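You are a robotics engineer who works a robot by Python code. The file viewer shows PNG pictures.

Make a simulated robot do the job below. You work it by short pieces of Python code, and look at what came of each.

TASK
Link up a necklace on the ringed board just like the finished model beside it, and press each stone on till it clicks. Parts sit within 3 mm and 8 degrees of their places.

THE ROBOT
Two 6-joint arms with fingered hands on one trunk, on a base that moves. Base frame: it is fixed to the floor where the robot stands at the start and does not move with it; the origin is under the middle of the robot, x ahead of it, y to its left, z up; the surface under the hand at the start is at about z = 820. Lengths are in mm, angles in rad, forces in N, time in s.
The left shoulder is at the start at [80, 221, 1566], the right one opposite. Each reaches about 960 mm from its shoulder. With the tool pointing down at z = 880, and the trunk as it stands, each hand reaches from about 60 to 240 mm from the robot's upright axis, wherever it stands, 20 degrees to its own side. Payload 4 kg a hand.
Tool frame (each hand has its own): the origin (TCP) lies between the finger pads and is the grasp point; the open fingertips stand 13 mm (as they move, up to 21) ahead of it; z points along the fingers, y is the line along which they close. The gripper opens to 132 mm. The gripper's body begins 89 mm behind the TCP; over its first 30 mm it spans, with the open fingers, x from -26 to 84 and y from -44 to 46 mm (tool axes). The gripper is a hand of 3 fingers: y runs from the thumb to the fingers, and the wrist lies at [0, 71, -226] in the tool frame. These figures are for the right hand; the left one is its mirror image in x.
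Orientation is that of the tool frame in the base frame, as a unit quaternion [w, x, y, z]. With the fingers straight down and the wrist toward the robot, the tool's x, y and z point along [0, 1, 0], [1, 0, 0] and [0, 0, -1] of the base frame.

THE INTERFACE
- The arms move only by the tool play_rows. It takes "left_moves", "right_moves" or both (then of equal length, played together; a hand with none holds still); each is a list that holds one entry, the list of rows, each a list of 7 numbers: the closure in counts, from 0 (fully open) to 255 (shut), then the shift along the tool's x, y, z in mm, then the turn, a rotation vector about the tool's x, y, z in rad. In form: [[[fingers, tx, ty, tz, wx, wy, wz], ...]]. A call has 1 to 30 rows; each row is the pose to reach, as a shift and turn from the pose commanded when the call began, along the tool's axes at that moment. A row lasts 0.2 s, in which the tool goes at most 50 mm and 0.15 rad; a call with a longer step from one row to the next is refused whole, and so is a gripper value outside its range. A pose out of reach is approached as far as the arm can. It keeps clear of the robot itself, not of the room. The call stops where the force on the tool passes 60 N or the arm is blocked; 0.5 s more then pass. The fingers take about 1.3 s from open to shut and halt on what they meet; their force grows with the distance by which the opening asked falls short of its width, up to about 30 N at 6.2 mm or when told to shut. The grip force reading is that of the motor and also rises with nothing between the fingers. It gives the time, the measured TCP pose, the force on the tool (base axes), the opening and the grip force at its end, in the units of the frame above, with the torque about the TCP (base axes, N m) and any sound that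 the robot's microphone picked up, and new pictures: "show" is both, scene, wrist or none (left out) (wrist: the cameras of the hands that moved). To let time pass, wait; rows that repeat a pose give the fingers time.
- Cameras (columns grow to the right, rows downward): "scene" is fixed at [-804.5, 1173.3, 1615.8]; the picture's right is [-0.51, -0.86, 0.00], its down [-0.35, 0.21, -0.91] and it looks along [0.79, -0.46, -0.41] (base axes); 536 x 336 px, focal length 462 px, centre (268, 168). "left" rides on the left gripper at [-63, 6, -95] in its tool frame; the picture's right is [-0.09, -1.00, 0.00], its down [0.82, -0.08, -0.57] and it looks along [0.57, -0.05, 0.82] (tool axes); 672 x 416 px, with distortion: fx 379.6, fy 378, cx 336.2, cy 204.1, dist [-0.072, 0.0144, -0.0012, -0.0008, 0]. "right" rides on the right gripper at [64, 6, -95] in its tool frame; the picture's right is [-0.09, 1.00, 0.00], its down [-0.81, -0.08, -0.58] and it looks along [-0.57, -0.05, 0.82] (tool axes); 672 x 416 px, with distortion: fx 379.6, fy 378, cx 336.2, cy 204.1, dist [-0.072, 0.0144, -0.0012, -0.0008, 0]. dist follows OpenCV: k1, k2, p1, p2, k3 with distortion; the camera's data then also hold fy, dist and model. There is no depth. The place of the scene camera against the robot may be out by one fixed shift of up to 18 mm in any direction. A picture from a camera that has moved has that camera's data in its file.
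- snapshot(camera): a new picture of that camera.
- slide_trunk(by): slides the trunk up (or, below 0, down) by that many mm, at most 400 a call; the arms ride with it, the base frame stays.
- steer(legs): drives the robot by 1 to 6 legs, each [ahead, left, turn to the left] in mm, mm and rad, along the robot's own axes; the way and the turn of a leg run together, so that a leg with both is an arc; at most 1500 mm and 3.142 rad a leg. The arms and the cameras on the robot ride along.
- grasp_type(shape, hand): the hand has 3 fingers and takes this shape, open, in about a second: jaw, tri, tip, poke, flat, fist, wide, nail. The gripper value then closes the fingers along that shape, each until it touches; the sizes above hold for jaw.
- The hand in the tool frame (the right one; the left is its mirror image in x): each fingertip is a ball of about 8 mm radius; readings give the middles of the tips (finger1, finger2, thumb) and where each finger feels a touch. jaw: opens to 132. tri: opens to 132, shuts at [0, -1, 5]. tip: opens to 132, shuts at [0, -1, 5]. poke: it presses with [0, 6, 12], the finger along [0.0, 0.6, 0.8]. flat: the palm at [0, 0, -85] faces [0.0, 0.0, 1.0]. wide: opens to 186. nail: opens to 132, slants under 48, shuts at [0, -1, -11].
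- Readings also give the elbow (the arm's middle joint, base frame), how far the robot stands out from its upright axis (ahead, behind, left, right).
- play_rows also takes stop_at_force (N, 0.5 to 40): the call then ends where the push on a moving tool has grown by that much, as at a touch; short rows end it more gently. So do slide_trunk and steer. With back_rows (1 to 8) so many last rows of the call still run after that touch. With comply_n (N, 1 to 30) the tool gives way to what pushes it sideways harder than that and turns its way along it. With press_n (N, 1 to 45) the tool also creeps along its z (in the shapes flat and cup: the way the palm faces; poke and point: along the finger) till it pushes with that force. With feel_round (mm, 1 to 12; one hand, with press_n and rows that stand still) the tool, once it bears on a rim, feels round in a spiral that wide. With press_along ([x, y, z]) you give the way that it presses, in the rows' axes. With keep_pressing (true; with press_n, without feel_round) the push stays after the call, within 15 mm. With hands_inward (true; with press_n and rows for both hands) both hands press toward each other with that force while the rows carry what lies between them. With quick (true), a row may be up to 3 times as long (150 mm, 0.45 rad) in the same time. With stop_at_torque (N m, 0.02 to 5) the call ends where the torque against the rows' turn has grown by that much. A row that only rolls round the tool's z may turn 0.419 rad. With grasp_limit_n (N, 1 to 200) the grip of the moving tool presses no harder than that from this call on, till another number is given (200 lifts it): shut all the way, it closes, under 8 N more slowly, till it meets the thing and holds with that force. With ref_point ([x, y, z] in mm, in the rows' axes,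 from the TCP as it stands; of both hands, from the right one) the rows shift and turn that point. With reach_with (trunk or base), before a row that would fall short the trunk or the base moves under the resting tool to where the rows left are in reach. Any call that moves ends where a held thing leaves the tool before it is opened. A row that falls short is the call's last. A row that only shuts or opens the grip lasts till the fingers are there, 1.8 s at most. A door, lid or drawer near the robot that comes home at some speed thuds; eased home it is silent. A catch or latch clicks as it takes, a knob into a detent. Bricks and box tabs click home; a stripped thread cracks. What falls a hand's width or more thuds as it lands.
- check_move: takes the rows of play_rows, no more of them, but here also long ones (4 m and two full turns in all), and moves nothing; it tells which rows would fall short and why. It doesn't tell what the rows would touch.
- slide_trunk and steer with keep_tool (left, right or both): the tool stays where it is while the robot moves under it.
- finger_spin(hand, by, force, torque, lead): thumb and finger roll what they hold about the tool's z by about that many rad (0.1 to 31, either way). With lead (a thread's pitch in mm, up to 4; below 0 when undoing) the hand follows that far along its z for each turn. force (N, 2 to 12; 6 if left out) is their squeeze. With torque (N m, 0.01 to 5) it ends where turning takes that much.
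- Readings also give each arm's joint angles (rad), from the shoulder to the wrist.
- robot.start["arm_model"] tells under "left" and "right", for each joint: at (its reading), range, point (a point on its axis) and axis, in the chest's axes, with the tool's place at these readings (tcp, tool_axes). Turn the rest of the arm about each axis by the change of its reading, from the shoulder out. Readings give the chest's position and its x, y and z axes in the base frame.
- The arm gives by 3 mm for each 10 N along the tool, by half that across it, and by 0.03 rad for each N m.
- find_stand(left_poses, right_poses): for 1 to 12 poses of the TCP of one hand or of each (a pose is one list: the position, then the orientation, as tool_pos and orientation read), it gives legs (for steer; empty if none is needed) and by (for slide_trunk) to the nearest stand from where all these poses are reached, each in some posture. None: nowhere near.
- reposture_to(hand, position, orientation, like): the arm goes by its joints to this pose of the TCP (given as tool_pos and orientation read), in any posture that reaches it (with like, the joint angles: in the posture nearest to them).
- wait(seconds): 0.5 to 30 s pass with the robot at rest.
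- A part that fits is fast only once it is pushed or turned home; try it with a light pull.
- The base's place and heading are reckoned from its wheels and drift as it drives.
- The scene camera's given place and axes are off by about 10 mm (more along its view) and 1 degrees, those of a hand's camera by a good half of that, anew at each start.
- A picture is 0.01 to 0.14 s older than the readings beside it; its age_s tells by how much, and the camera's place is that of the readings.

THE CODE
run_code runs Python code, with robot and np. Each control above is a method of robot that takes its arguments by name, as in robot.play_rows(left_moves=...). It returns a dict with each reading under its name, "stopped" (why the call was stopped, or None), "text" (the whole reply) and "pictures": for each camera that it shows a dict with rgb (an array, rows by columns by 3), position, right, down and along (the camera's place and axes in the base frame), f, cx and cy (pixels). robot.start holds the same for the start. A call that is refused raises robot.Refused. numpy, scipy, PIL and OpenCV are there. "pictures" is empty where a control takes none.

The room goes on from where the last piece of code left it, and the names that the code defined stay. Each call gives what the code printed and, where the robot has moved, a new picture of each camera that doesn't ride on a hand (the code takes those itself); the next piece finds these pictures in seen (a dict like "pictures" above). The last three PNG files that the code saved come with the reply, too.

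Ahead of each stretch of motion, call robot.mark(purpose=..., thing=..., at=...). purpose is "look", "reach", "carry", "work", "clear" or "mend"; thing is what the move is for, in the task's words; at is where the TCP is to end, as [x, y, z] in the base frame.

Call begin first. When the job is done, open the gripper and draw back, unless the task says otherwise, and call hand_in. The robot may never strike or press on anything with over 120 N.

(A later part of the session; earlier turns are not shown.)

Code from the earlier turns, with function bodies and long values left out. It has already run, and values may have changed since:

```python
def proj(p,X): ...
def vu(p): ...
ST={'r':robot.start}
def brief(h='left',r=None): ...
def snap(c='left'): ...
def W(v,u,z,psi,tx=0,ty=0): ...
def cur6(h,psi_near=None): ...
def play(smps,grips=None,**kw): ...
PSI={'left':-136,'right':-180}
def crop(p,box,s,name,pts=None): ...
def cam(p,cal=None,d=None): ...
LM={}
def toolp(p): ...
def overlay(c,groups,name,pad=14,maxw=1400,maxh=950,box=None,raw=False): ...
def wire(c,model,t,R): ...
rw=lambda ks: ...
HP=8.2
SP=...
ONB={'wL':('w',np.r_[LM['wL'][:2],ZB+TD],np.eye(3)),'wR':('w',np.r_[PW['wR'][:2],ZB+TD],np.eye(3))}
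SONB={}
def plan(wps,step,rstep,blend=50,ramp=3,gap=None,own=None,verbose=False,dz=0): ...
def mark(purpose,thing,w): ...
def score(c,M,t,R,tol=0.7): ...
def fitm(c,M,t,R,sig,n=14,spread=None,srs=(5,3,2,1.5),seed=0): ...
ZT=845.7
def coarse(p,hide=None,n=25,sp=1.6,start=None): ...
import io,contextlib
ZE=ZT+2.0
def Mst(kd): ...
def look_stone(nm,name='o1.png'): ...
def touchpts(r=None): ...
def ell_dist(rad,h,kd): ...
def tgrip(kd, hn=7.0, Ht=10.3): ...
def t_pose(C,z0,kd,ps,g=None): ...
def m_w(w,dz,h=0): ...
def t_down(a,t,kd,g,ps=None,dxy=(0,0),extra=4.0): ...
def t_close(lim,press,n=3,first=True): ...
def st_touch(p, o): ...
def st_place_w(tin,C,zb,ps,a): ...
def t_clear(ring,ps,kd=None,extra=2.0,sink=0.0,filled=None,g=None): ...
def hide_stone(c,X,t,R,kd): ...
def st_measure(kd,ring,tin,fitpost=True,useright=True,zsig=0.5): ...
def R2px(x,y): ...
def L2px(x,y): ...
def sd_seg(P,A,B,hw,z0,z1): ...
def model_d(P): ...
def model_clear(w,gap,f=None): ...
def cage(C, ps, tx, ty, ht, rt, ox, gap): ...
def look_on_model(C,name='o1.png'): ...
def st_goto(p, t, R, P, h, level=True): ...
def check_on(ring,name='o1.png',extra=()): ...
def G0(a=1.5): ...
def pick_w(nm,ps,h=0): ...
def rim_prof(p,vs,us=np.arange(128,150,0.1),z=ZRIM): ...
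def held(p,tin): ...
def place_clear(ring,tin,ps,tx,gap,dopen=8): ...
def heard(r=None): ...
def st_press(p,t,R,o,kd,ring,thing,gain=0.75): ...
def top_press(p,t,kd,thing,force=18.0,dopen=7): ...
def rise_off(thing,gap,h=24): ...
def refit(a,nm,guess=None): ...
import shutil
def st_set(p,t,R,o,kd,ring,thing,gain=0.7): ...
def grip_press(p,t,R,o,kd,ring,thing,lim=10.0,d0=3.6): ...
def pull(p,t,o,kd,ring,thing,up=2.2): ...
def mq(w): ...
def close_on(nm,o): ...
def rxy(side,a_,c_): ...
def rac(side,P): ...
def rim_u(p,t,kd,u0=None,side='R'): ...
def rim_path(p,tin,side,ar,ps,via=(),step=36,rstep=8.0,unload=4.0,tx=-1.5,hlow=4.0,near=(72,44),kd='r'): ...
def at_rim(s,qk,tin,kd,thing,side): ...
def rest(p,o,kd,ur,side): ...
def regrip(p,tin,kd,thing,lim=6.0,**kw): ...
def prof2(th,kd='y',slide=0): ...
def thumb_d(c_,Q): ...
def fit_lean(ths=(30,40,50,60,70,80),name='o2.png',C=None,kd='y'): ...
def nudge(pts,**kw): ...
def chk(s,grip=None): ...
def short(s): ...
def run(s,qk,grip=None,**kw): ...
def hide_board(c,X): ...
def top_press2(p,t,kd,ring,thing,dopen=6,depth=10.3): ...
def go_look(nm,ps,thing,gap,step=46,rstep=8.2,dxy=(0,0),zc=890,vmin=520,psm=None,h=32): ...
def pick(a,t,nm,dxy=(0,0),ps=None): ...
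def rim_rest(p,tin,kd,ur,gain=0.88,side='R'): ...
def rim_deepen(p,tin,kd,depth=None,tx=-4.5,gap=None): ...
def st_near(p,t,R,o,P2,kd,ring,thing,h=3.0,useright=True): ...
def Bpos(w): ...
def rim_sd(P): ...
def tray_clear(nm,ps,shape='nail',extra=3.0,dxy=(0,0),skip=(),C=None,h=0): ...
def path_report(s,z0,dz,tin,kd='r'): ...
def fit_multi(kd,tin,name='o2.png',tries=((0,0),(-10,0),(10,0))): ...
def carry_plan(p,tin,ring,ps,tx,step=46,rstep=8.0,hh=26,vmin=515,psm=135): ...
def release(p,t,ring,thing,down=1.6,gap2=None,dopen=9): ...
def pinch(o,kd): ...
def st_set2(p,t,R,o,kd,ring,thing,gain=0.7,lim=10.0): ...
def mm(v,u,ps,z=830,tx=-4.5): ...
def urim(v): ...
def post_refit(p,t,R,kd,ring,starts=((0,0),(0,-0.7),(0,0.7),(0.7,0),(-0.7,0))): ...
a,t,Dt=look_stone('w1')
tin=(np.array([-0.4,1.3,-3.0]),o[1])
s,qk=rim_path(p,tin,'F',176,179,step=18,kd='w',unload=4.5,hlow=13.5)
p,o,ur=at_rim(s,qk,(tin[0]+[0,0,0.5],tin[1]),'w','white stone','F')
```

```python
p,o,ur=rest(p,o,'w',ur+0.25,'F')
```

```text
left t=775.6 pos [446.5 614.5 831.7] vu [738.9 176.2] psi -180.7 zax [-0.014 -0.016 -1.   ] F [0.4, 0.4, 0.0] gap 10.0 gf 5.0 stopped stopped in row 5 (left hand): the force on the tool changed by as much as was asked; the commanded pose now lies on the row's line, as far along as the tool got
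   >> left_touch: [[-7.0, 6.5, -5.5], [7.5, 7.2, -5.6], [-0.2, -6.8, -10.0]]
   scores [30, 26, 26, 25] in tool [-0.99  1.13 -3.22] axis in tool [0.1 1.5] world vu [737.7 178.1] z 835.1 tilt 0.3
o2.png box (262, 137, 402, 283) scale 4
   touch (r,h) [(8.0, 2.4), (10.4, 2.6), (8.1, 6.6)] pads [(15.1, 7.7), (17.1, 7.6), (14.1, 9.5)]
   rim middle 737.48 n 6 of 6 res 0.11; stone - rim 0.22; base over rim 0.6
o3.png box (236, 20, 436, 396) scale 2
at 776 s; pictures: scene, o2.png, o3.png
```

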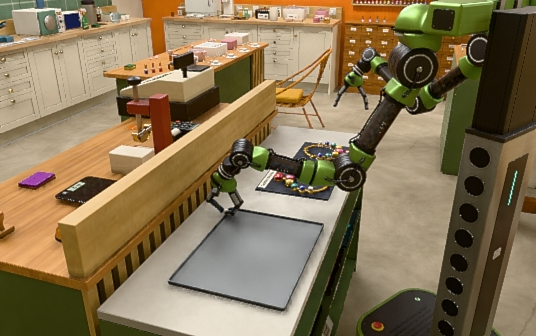

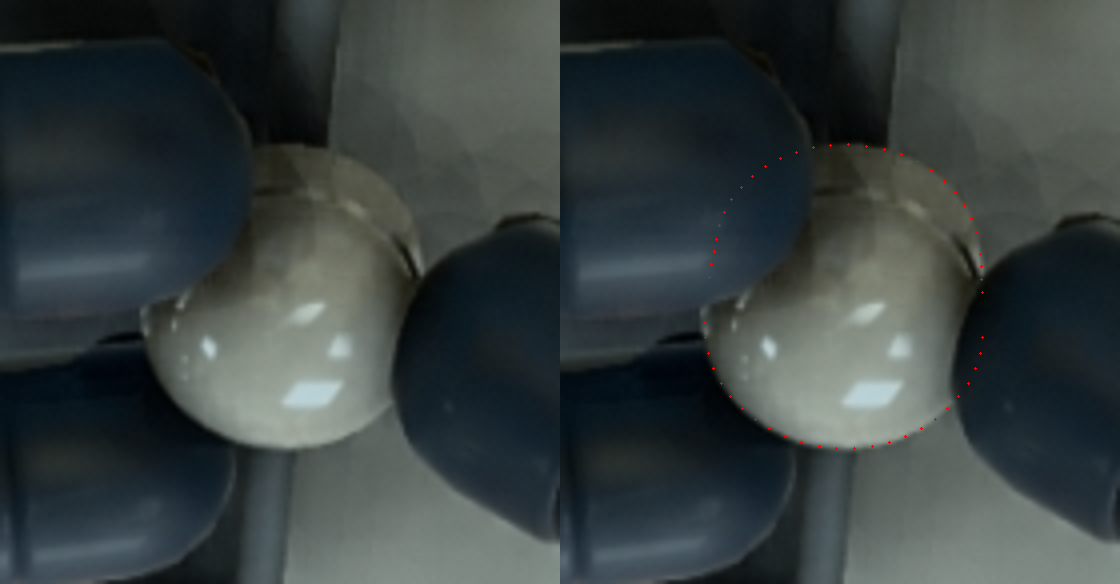

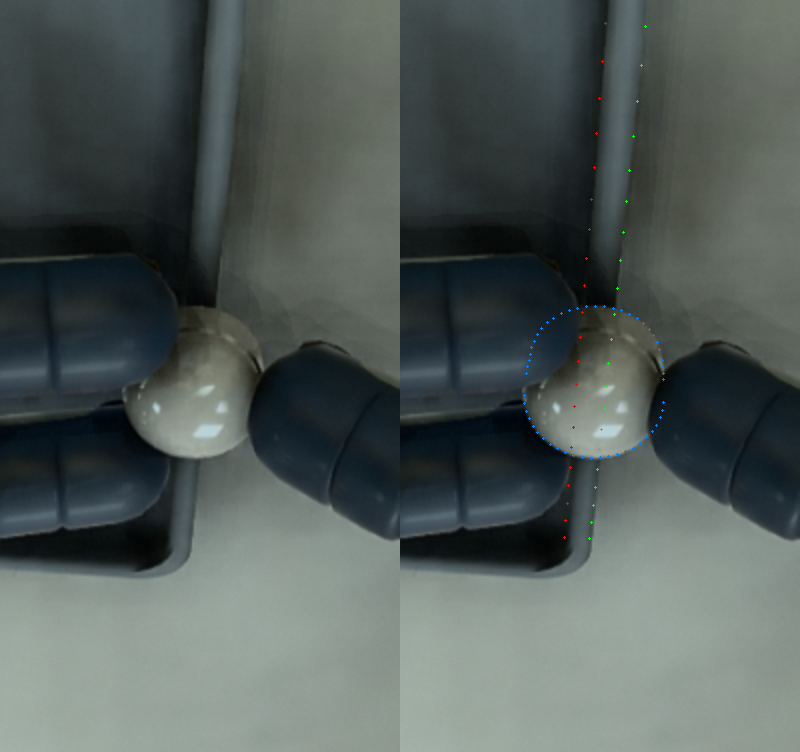

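```python
p,o,ok=regrip(p,o,'w','white stone',depth=4.3); print(ok)
for ps in (50,60,70,80,90,100): print(ps,place_clear('wL',o,ps,-4.5,ST['r']['left_finger_gap'],dopen=9))
```

```text
depth 4.3
left t=777.5 pos [445.  615.9 828.5] vu [738.6 178.2] psi -180.7 zax [-0.054 -0.05  -0.997] F [-0.1, 0.1, 0.1] gap 16.7 gf 0.2 stopped None
   scores [44, 40, 39, 39] in tool [-0.5   1.83 -7.78] axis in tool [0.2 4.3] world vu [737.4 178.5] z 835.7 tilt 0.1
o2.png box (256, 148, 399, 297) scale 4
   touch (r,h) [None, None, None] pads [(18.1, 4.9), (18.8, 4.8), (19.1, 3.4)]
left t=778.4 pos [445.2 616.  828.2] vu [738.9 178.1] psi -180.7 zax [-0.055 -0.052 -0.997] F [-0.2, 0.7, 0.3] gap 10.8 gf 6.6 stopped None
   >> left_touch: [[-5.8, 8.7, -12.6], [6.5, 7.8, -10.9], [0.0, -6.6, -11.9]]
   scores [35, 30, 31, 32] in tool [-0.88  1.13 -8.61] axis in tool [0.2 4.3] world vu [738.4 178.8] z 836.1 tilt 0.1
o2.png box (259, 149, 402, 298) scale 4
   touch (r,h) [(8.8, 4.5), (9.8, 2.8), (8.0, 2.7)] pads [(16.3, 3.7), (16.6, 3.1), (15.4, 3.9)]
True
50 ([('bL', 0.5), ('bL', 3.7)], 0.24, 0.17)
60 ([('bL', 0.5), ('bL', 3.8)], 0.32, 0.26)
70 ([('bL', 0.6), ('bL', 3.9)], 0.41, 0.34)
80 ([('bL', 0.2), ('bL', 4.0)], 0.49, 0.42)
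90 ([('bL', -1.7), ('SbL', 2.2)], 0.56, 0.49)
100 ([('bL', -3.5), ('SbL', -1.0)], 0.48, 0.45)
at 778 s; pictures: scene, o1.png, o2.png
```

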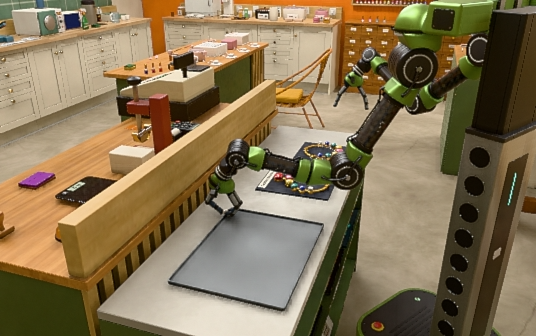

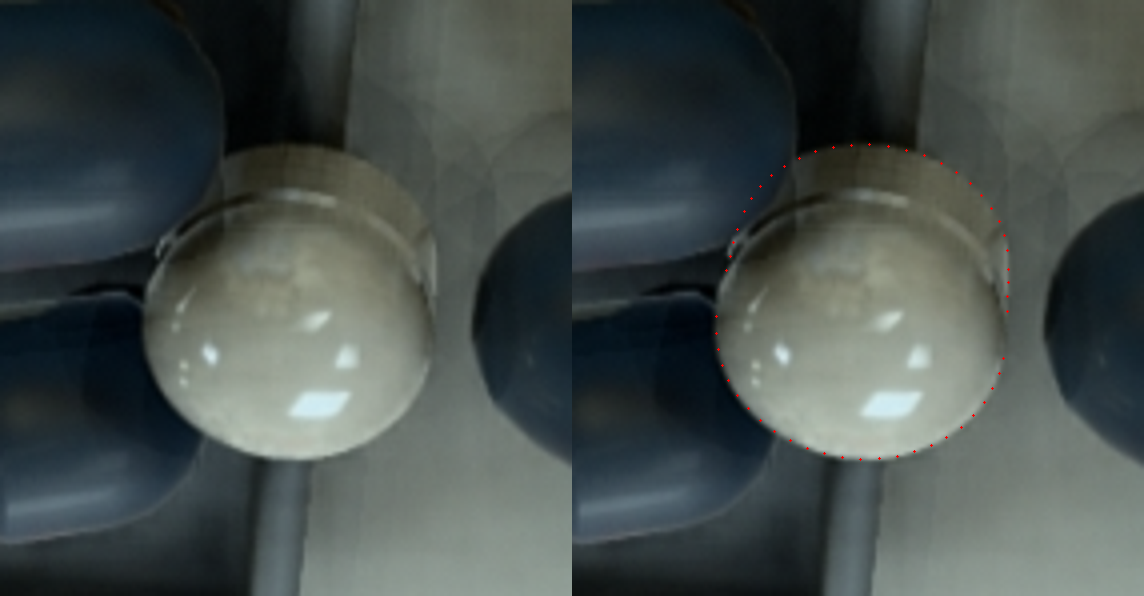

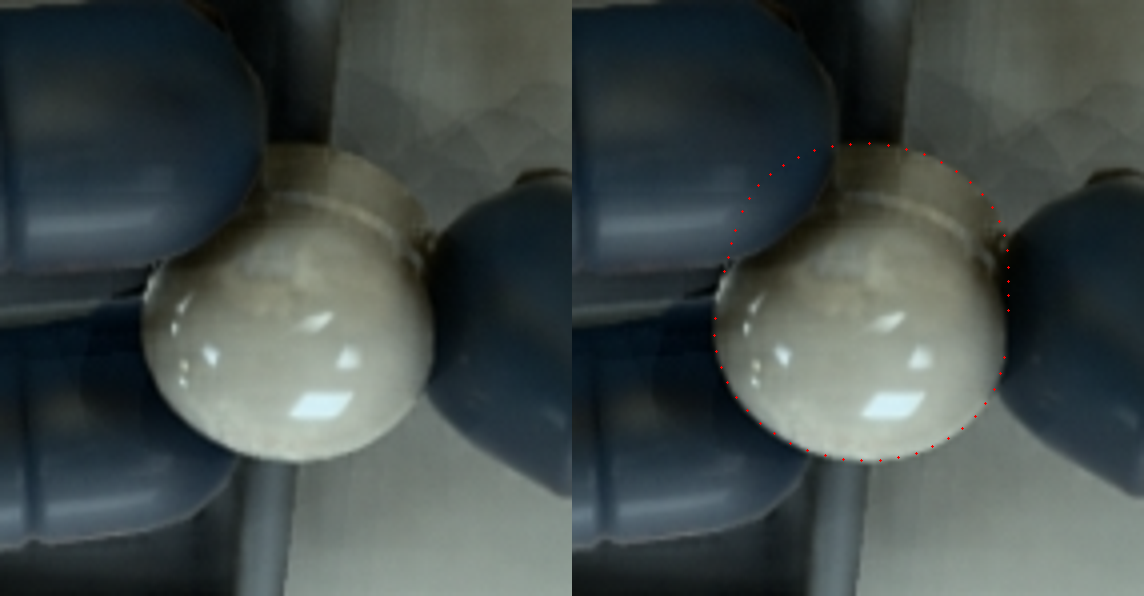

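```python
tin=(np.array([-0.8,1.2,-8.4]),o[1])
s,qk,wh=carry_plan(p,tin,'wL',67,-4.5,vmin=520,psm=147)
w0=cur6('left',PSI['left']); path_report(np.vstack([w0+[0,0,3,0,0,0],s[:5]]),w0[2],toolp(p)[0][2]-w0[2],tin,'w')
sh=short(s); print(sh,qk)
if sh is None:
    mark('carry','white stone',wh-[0,0,31,0,0,0]); r=run(s,qk)
    p,t,R,o,P2=st_measure('w','wL',tin,useright=False); shutil.copy('o1.png','o2.png')
    P3=post_refit(p,t,R,'w','wL'); print(vu(P3-LM['wL']).round(2),vu(t-P3).round(2))
```

```text
rows 18 margin 0.20 max step 42 mm 0.134 rad
    [(743, 174, 834, 179), (731, 135, 860, 170), (711, 66, 871, 155), (688, -8, 877, 140), (664, -88, 877, 124), (640, -167, 877, 109), (617, -247, 877, 94), (593, -327, 875, 78), (576, -383, 873, 68)] model clearance 23.5
    [(743, 174, 3.0, 179), (743, 174, 4.0, 179), (741, 167, 22.3, 177), (731, 135, 30.4, 170), (721, 101, 36.0, 163), (711, 66, 41.7, 155)] least clearance None rim 1.8
None False
left t=783.1 pos [687.1  83.4 873. ] vu [ 576.1 -383.7] psi 67.4 zax [-0.019  0.072 -0.997] F [-0.2, 0.1, 0.5] gap 10.4 gf 5.7 stopped None
   >> left_touch: [[-5.7, 9.5, -12.5], [5.7, 8.3, -11.2], [-1.5, -6.8, -12.3]]
   score 35 of 54   pose vu [ 576.25 -383.92] z 881.30 dir -152.51 pitch(up+) 0.2 roll(left up+) 0.5
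   in tool [-1.15  1.11 -8.5 ] axis in tool (deg) [0.  4.7] px [330.9 228.6]
   coarse score 84 of 110 true-read [0.45 2.27] -0.45
   joint: inliers [(36, 36), (90, 108), (5, 15), (0, 0)] tip res [] d [0.08 0.01 0.05] din [-0.03 -0.01 -0.03] [0.1 0.  0. ] scale 0.0000
   pose vu [ 576.79 -381.72] z 880.93 dir -152.61 pitch(up+) 0.3 roll(left up+) 0.5
   post refit moves [0.55 0.36] score 51 of 84 post - ring [-0.28  1.  ]
   stone - post [0.81 0.84] bottom over tip 27.03 over seat 33.23 bias [0.84 5.03] -0.82
o1.png box (249, 101, 420, 282) scale 4
    (0, 0) 51.2 [0.55 0.36]
    (0, -0.7) 51.3 [0.54 0.38]
    (0, 0.7) 51.3 [0.54 0.37]
    (0.7, 0) 51.6 [0.55 0.39]
    (-0.7, 0) 50.8 [0.52 0.36]
o1.png box (np.int64(294), np.int64(104), np.int64(394), np.int64(204)) scale 8
[-0.27  1.03] [0.81 0.81]
at 783 s; pictures: scene, o2.png, o1.png
```

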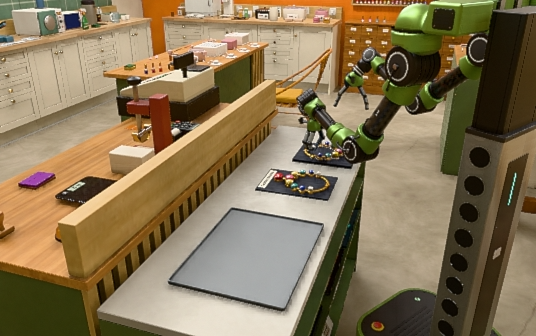

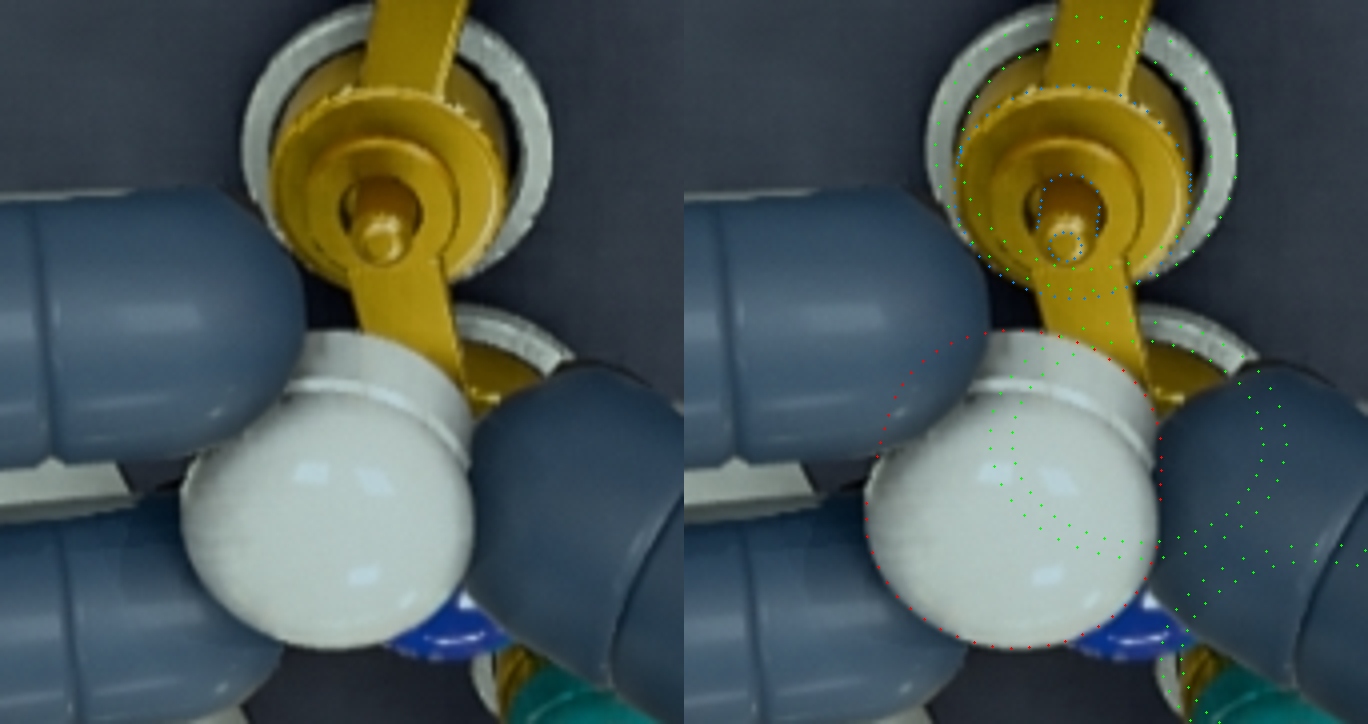

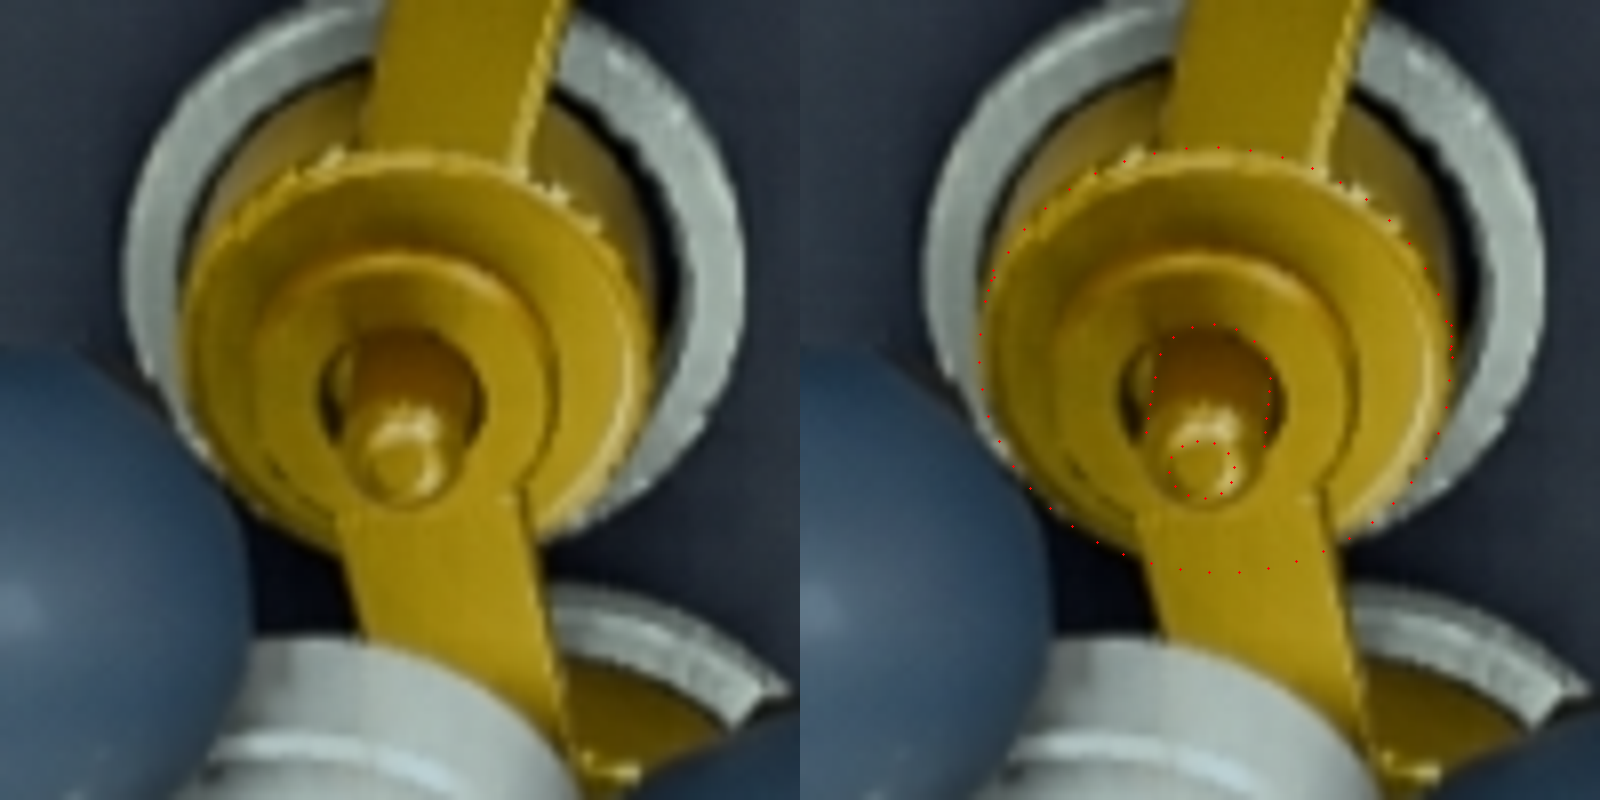

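```python
ONB['wL']=(ONB['wL'][0],P3,ONB['wL'][2])
p,t,R,o,P2=st_near(p,t,R,o,P3,'w','wL','white stone',useright=False); st_touch(p,o)
```

```text
left t=784.3 pos [685.8  80.3 849.4] vu [ 573.  -385.2] psi 67.4 zax [-0.019  0.072 -0.997] F [-0.5, -0.1, -0.4] gap 10.4 gf 5.6 stopped None
   >> left_touch: [[-5.2, 8.9, -11.1], [6.4, 7.8, -10.7], [-1.0, -6.8, -12.2]]
   score 35 of 54   pose vu [ 574.02 -385.41] z 857.07 dir -152.51 pitch(up+) 0.5 roll(left up+) 0.9
   in tool [-1.21  1.05 -8.58] axis in tool (deg) [0.1 5.3] px [330.9 228.6]
   coarse score 47 of 58 true-read [1.04 2.69] 1.14
   joint: inliers [(36, 36), (50, 57), (1, 11), (0, 0)] tip res [] d [0.05 0.04 0.15] din [-0.01 -0.01 -0.01] [ 0.1 -0.  -0. ] scale 0.0000
   pose vu [ 575.13 -382.74] z 858.37 dir -152.45 pitch(up+) 0.6 roll(left up+) 0.9
   stone - post [-0.85 -0.21] bottom over tip 4.47 over seat 10.67 bias [-0.02  4.89] 0.59
o1.png box (248, 130, 416, 282) scale 4
   touch (r,h) [(8.6, 3.2), (10.0, 2.7), (8.1, 2.9)] pads [(16.1, 4.0), (16.9, 3.3), (15.4, 3.7)]
at 784 s; pictures: scene, o1.png
```

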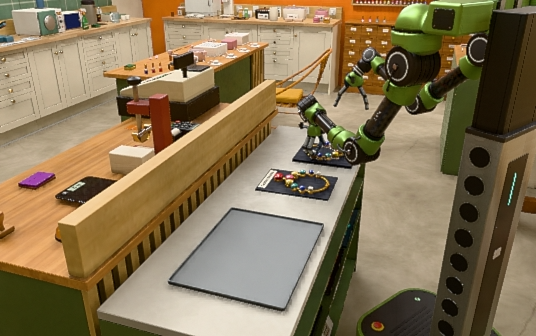

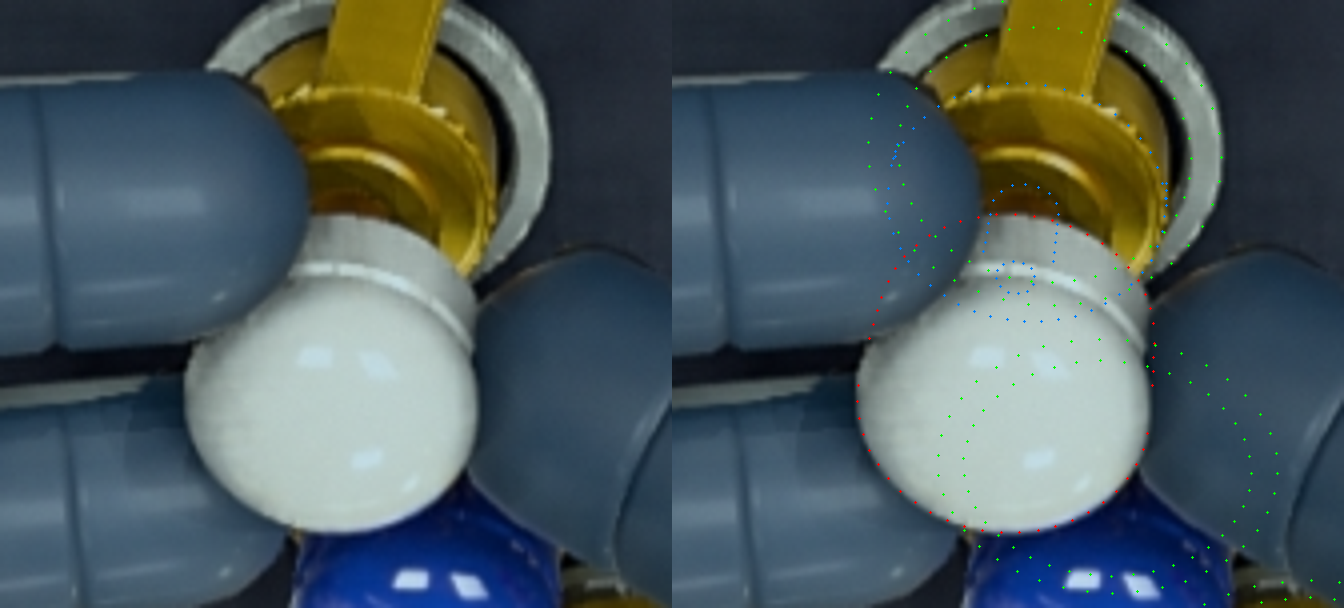

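```python
p,t,R,o=st_set2(p,t,R,o,'w','wL','white stone',lim=7.0,gain=1.05)
```

```text
left t=786.7 pos [687.   82.2 841. ] vu [ 575.2 -384.5] psi 67.4 zax [-0.019  0.072 -0.997] F [0.5, 0.1, 1.0] gap 9.8 gf 7.1 stopped stopped in row 9 (left hand): the force on the tool changed by as much as was asked; the commanded pose now lies on the row's line, as far along as the tool got
   >> left_touch: [[-6.7, 8.3, -12.1], [7.2, 7.4, -12.4], [-1.4, -6.6, -13.9]]
   score 33 of 54   pose vu [ 575.4 -384.6] z 850.19 dir -152.48 pitch(up+) 1.0 roll(left up+) 0.9
   in tool [-1.33  0.96 -9.04] axis in tool (deg) [-0.2  5.7] px [331.1 229.3]
   coarse score 33 of 42 true-read [0.66 2.01] -0.29
   joint: inliers [(34, 35), (31, 38), (4, 4), (0, 0)] tip res [] d [0.03 0.04 0.05] din [-0.06 -0.   -0.09] [0.1 0.1 0. ] scale 0.0000
   pose vu [ 576.16 -382.62] z 850.04 dir -152.48 pitch(up+) 1.1 roll(left up+) 0.9
   stone - post [ 0.18 -0.09] bottom over tip -3.86 over seat 2.34 bias [-0.    4.98] 0.13
o1.png box (248, 149, 417, 283) scale 4
   touch (r,h) [(8.8, 3.7), (10.5, 3.9), (8.0, 4.0)] pads [(15.2, 3.6), (16.6, 4.4), (14.3, 2.9)]
IN snap False
at 787 s; pictures: scene, o3.png, o1.png
```

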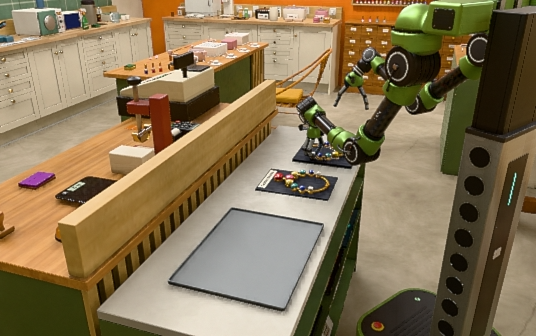

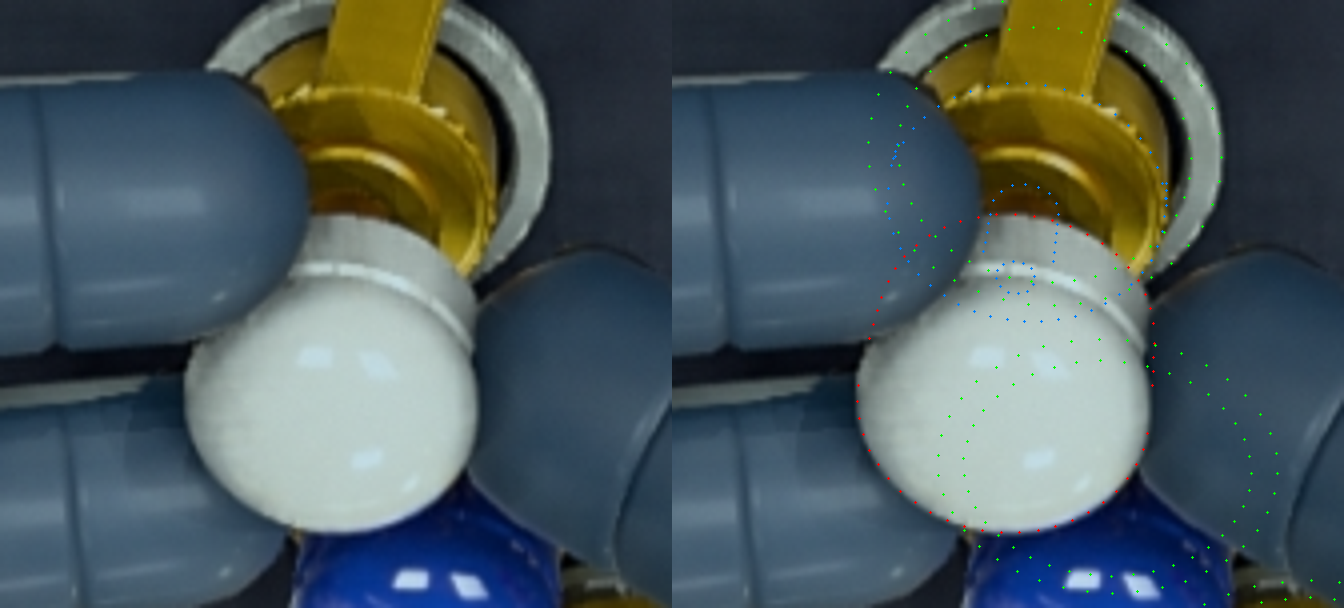

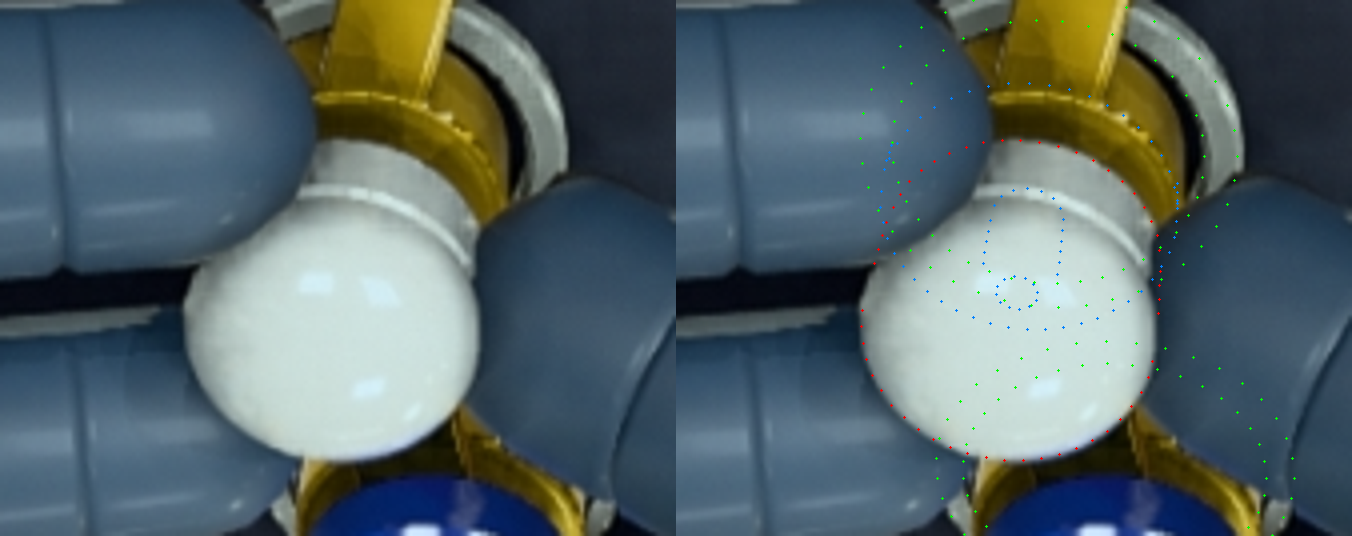

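```python
t[2]=849.5; sn2=top_press2(p,t,'w','wL','white stone',dopen=9); print('snap by top press',sn2)
```

```text
left t=790.5 pos [687.6  83.4 861.4] vu [ 576.4 -384. ] psi 67.4 zax [-0.008  0.027 -1.   ] F [-0.8, 0.7, -0.2] gap 0.0 gf 10.0 stopped None
   coarse score 49 of 70 true-read [0.52 2.65] 0.27
   score 12 of 54   pose vu [ 575.64 -382.48] z 849.61 dir -40.59 pitch(up+) 0.3 roll(left up+) 0.3
   top in tool [-0.1 -1.4 -2.2]
o1.png box (200, 60, 470, 330) scale 2
left t=792.6 pos [688.2  81.3 855.1] vu [ 575.5 -386. ] psi 67.2 zax [-0.002  0.026 -1.   ] F [0.1, -2.1, 9.7] gap 0.0 gf 9.5 stopped None
   >> left_touch: [-, -, [0.6, 1.8, -9.3]]
   >> heard: snap
snap by top press True
at 793 s; pictures: scene, o1.png
```

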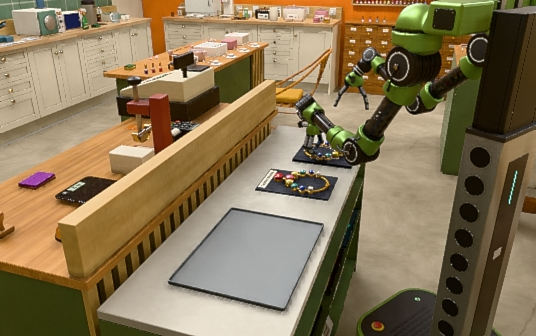

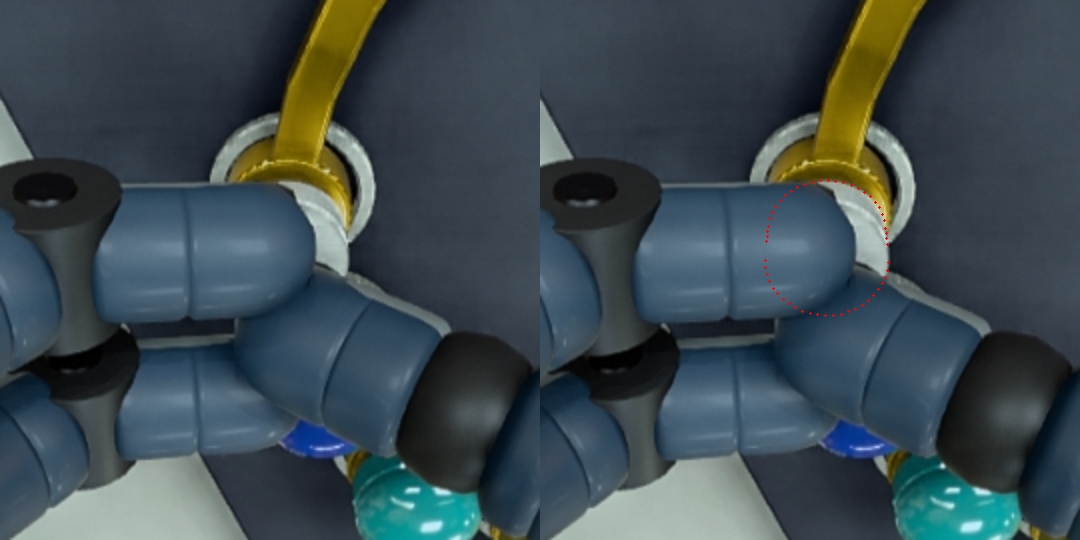

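```python
w0=cur6('left',PSI['left']); wa=w0.copy(); wa[2]+=45; wf=W(628,-385,1010,80,-1.5)
s,m,qk=plan([wa,wf],36,7.0,blend=25,ramp=3); print([(round(vu(w)[0]),round(vu(w)[1]),round(w[2]),round(w[3])) for w in s],short(s))
g=np.clip(np.linspace(330,-60,len(s)),0,255); g[0]=255
mark('clear','necklace',wf); r=play({'left':s},{'left':list(g)}); PSI['left']=s[-1][3]; brief()
pF=snap('left'); crop(pF,(0,0,672,416),2,'o1.png'); pR=snap('right'); crop(pR,(0,0,672,416),2,'o2.png');
```

```text
rows 8 margin 0.19 max step 34 mm 0.061 rad
[(576, -388, 854, 67), (576, -388, 871, 67), (580, -388, 902, 68), (593, -387, 933, 71), (607, -386, 964, 75), (620, -386, 992, 78), (627, -385, 1007, 80), (628, -385, 1010, 80)] None
left t=797.0 pos [ 724.1  118.9 1010.7] vu [ 627.2 -380.8] psi 80.4 zax [-0.014  0.021 -1.   ] F [1.1, 0.9, -0.3] gap 120.3 gf 0.1 stopped None
at 797 s; pictures: scene, o1.png, o2.png
```

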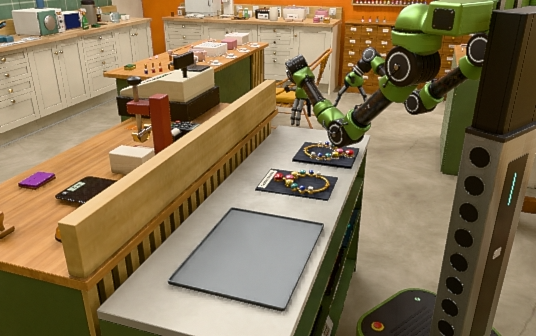

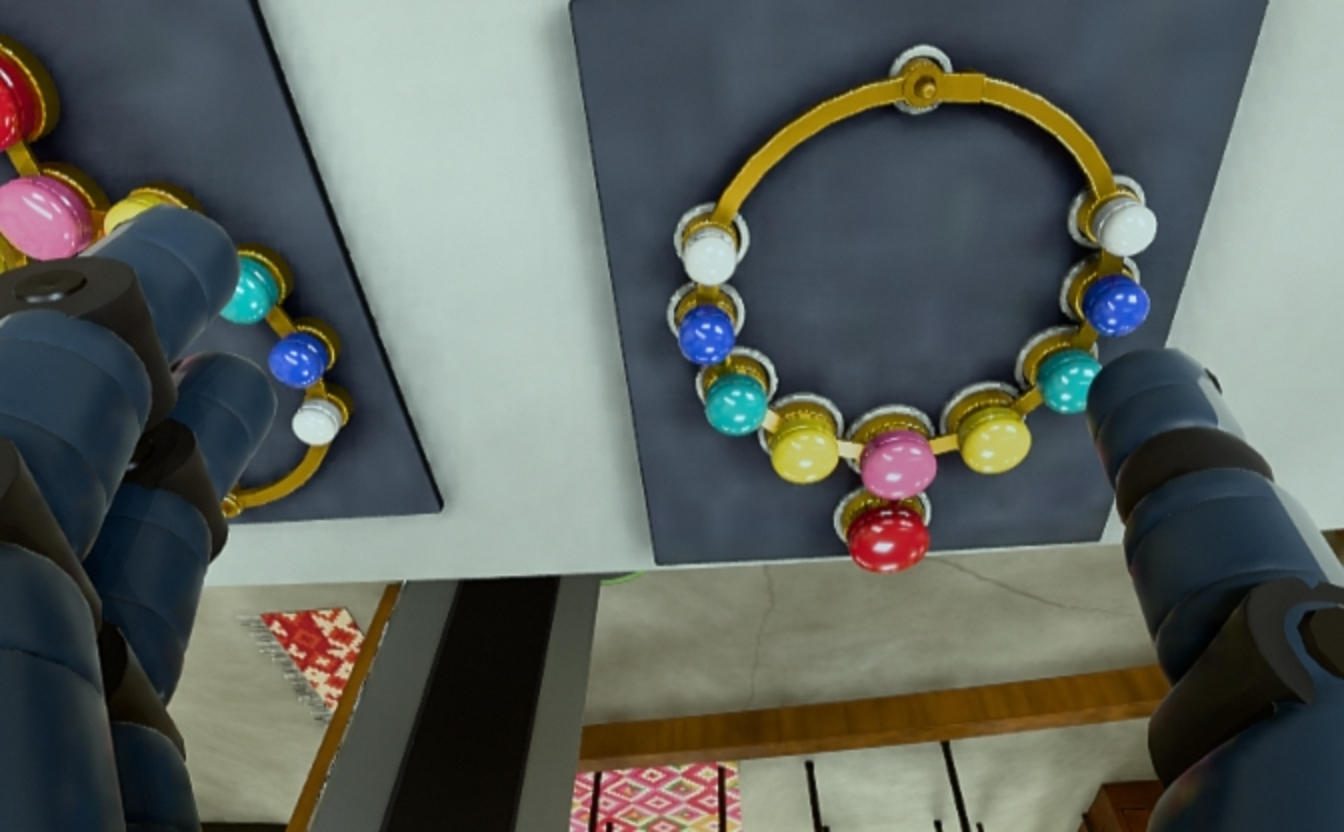

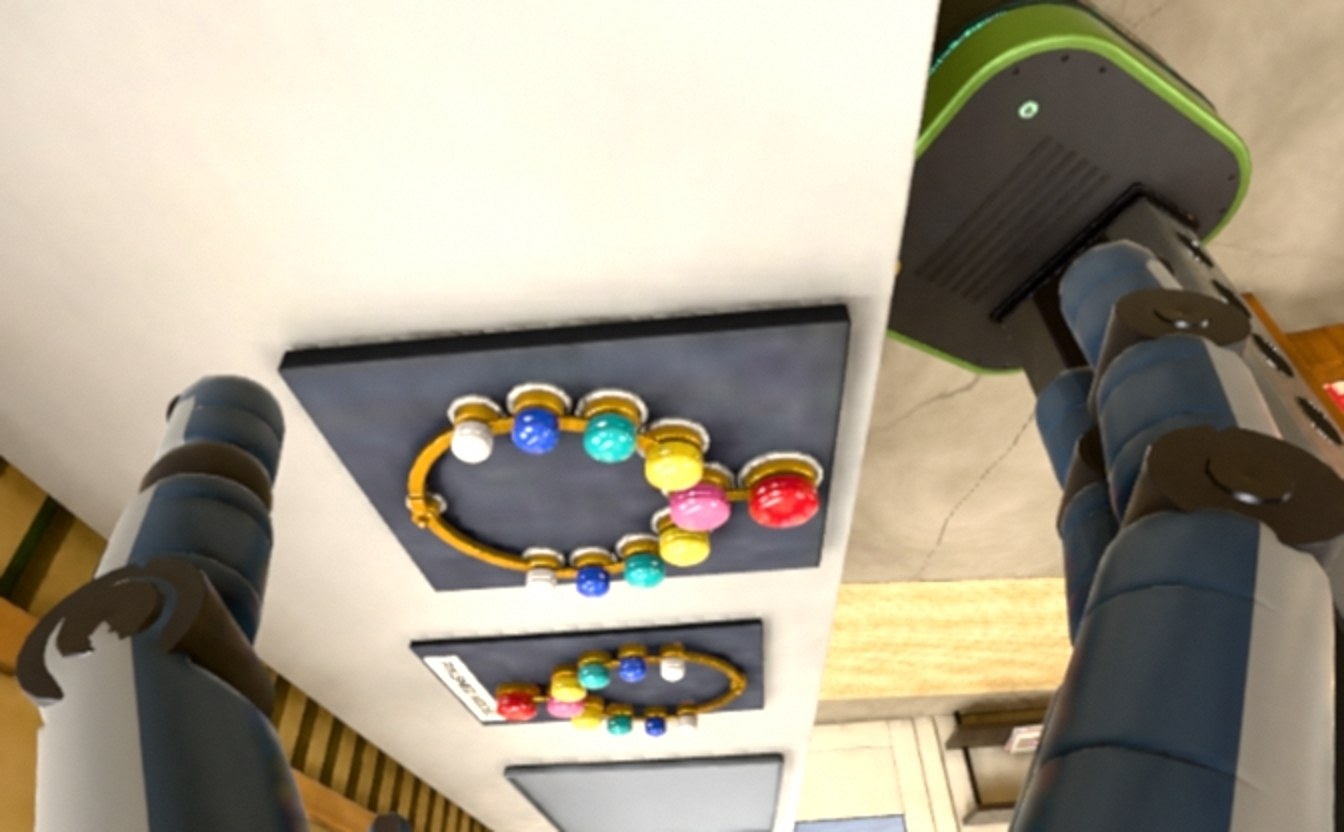

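```python
SONB['wL']=('w',np.r_[ONB['wL'][1][:2],ZE+0.6]); print(list(LM))
p=snap('left')
def hide_(c,X,p_=None):
    m_=np.zeros(len(X),bool)
    for kd,C in SONB.values(): m_|=hide_stone(c,X,C,np.eye(3),kd)
    return m_
ks=coarse(p,hide_,n=14); c=cam(p); G_=[]
for nm,(kd,C) in SONB.items():
    with contextlib.redirect_stdout(io.StringIO()): t,R=fitm(c,Mst(kd),C,np.eye(3),sig=(1.5,1.5,.4,.02,.02,.001),n=14)
    G_.append(wire(c,Mst(kd),t,R)); print(nm,kd,'stone - ring',vu(t-LM[nm]).round(1),'z %.1f'%t[2],'tilt %.1f'%np.degrees(np.arccos(R[2,2])),'score %.0f'%score(c,Mst(kd),t,R))
kc=[k for k in LM if k not in SONB]; print(kc,[vu(LM[k]).round(1) for k in kc])
overlay(c,[np.vstack(G_),rw(ks)],'o1.png',box=(320,10,600,300),raw=True,maxw=1700,maxh=900)
for k in kc:
    uv=proj(c,LM[k]).astype(int); overlay(c,[np.array([np.r_[LM[k][:2],z_] for z_ in (ZT,ZT+2,ZT+HP)])],'o2.png',box=(uv[0]-40,max(uv[1]-28,0),uv[0]+50,uv[1]+34),raw=True,maxw=1700)
print(ST['r']['left_finger_gap'],ST['r']['right_finger_gap'])
```

```text
['bL', 'bR', 'cen', 'clasp', 'e1', 'e2', 'e3', 'eB', 'ecA', 'ecB', 'pend', 'tL', 'tR', 'wL', 'wR', 'yL', 'yR']
   coarse score 442 of 552 true-read [-0.68  1.87] -1.0
yL y stone - ring [-0.3 -0.2] z 848.3 tilt 0.1 score 39
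cen p stone - ring [-0.1 -0.5] z 848.3 tilt 0.1 score 53
tR t stone - ring [ 0.2 -0. ] z 848.3 tilt 0.0 score 29
yR y stone - ring [-0.8 -0.4] z 848.4 tilt 0.1 score 53
bR b stone - ring [0.6 0.3] z 848.4 tilt 0.2 score 47
tL t stone - ring [-0.9  0.7] z 848.3 tilt 0.1 score 47
pend r stone - ring [-0.4  0.3] z 848.3 tilt 0.4 score 48
bL b stone - ring [-1.  0.] z 848.3 tilt 0.1 score 48
wR w stone - ring [0.3 0.3] z 848.3 tilt 0.2 score 47
wL w stone - ring [-0.5  0.7] z 848.3 tilt 0.2 score 50
['clasp', 'e1', 'e2', 'e3', 'eB', 'ecA', 'ecB'] [array([ 626.3, -453.3]), array([657.7, 191.2]), array([602.9, 210.2]), array([621.2, 355.6]), array([527.2, 413.2]), array([700.4, 269.1]), array([647.4, 324.8])]
o1.png box (320, 10, 600, 300) scale 3
o2.png box (np.int64(419), np.int64(11), np.int64(509), np.int64(73)) scale 9
o2.png box (np.int64(-493), np.int64(38), np.int64(-403), np.int64(100)) scale 9
o2.png box (np.int64(-392), np.int64(113), np.int64(-302), np.int64(175)) scale 9
o2.png box (np.int64(-703), np.int64(93), np.int64(-613), np.int64(155)) scale 9
o2.png box (np.int64(-514), np.int64(195), np.int64(-424), np.int64(257)) scale 9
Traceback (most recent call last):
  File "code428", line 14, in <module>
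    uv=proj(c,LM[k]).astype(int); overlay(c,[np.array([np.r_[LM[k][:2],z_] for z_ in (ZT,ZT+2,ZT+HP)])],'o2.png',box=(uv[0]-40,max(uv[1]-28,0),uv[0]+50,uv[1]+34),raw=True,maxw=1700)
                                  ~~~~~~~^^^^^^^^^^^^^^^^^^^^^^^^^^^^^^^^^^^^^^^^^^^^^^^^^^^^^^^^^^^^^^^^^^^^^^^^^^^^^^^^^^^^^^^^^^^^^^^^^^^^^^^^^^^^^^^^^^^^^^^^^^^^^^^^^^^^^^^^^^^^
  File "code30", line 33, in overlay
    im=crop(c,box,s,None); im0=im.copy()
  File "code15", line 5, in crop
    im=Image.fromarray(p['rgb']).crop(box).resize((int((box[2]-box[0])*s),int((box[3]-box[1])*s)),Image.BICUBIC); im=np.array(im)
       ~~~~~~~~~~~~~~~~~~~~~~~~~~~~~~^^^^^
ValueError: Coordinate 'lower' is less than 'upper'
at 797 s; pictures: o1.png, o2.png
```

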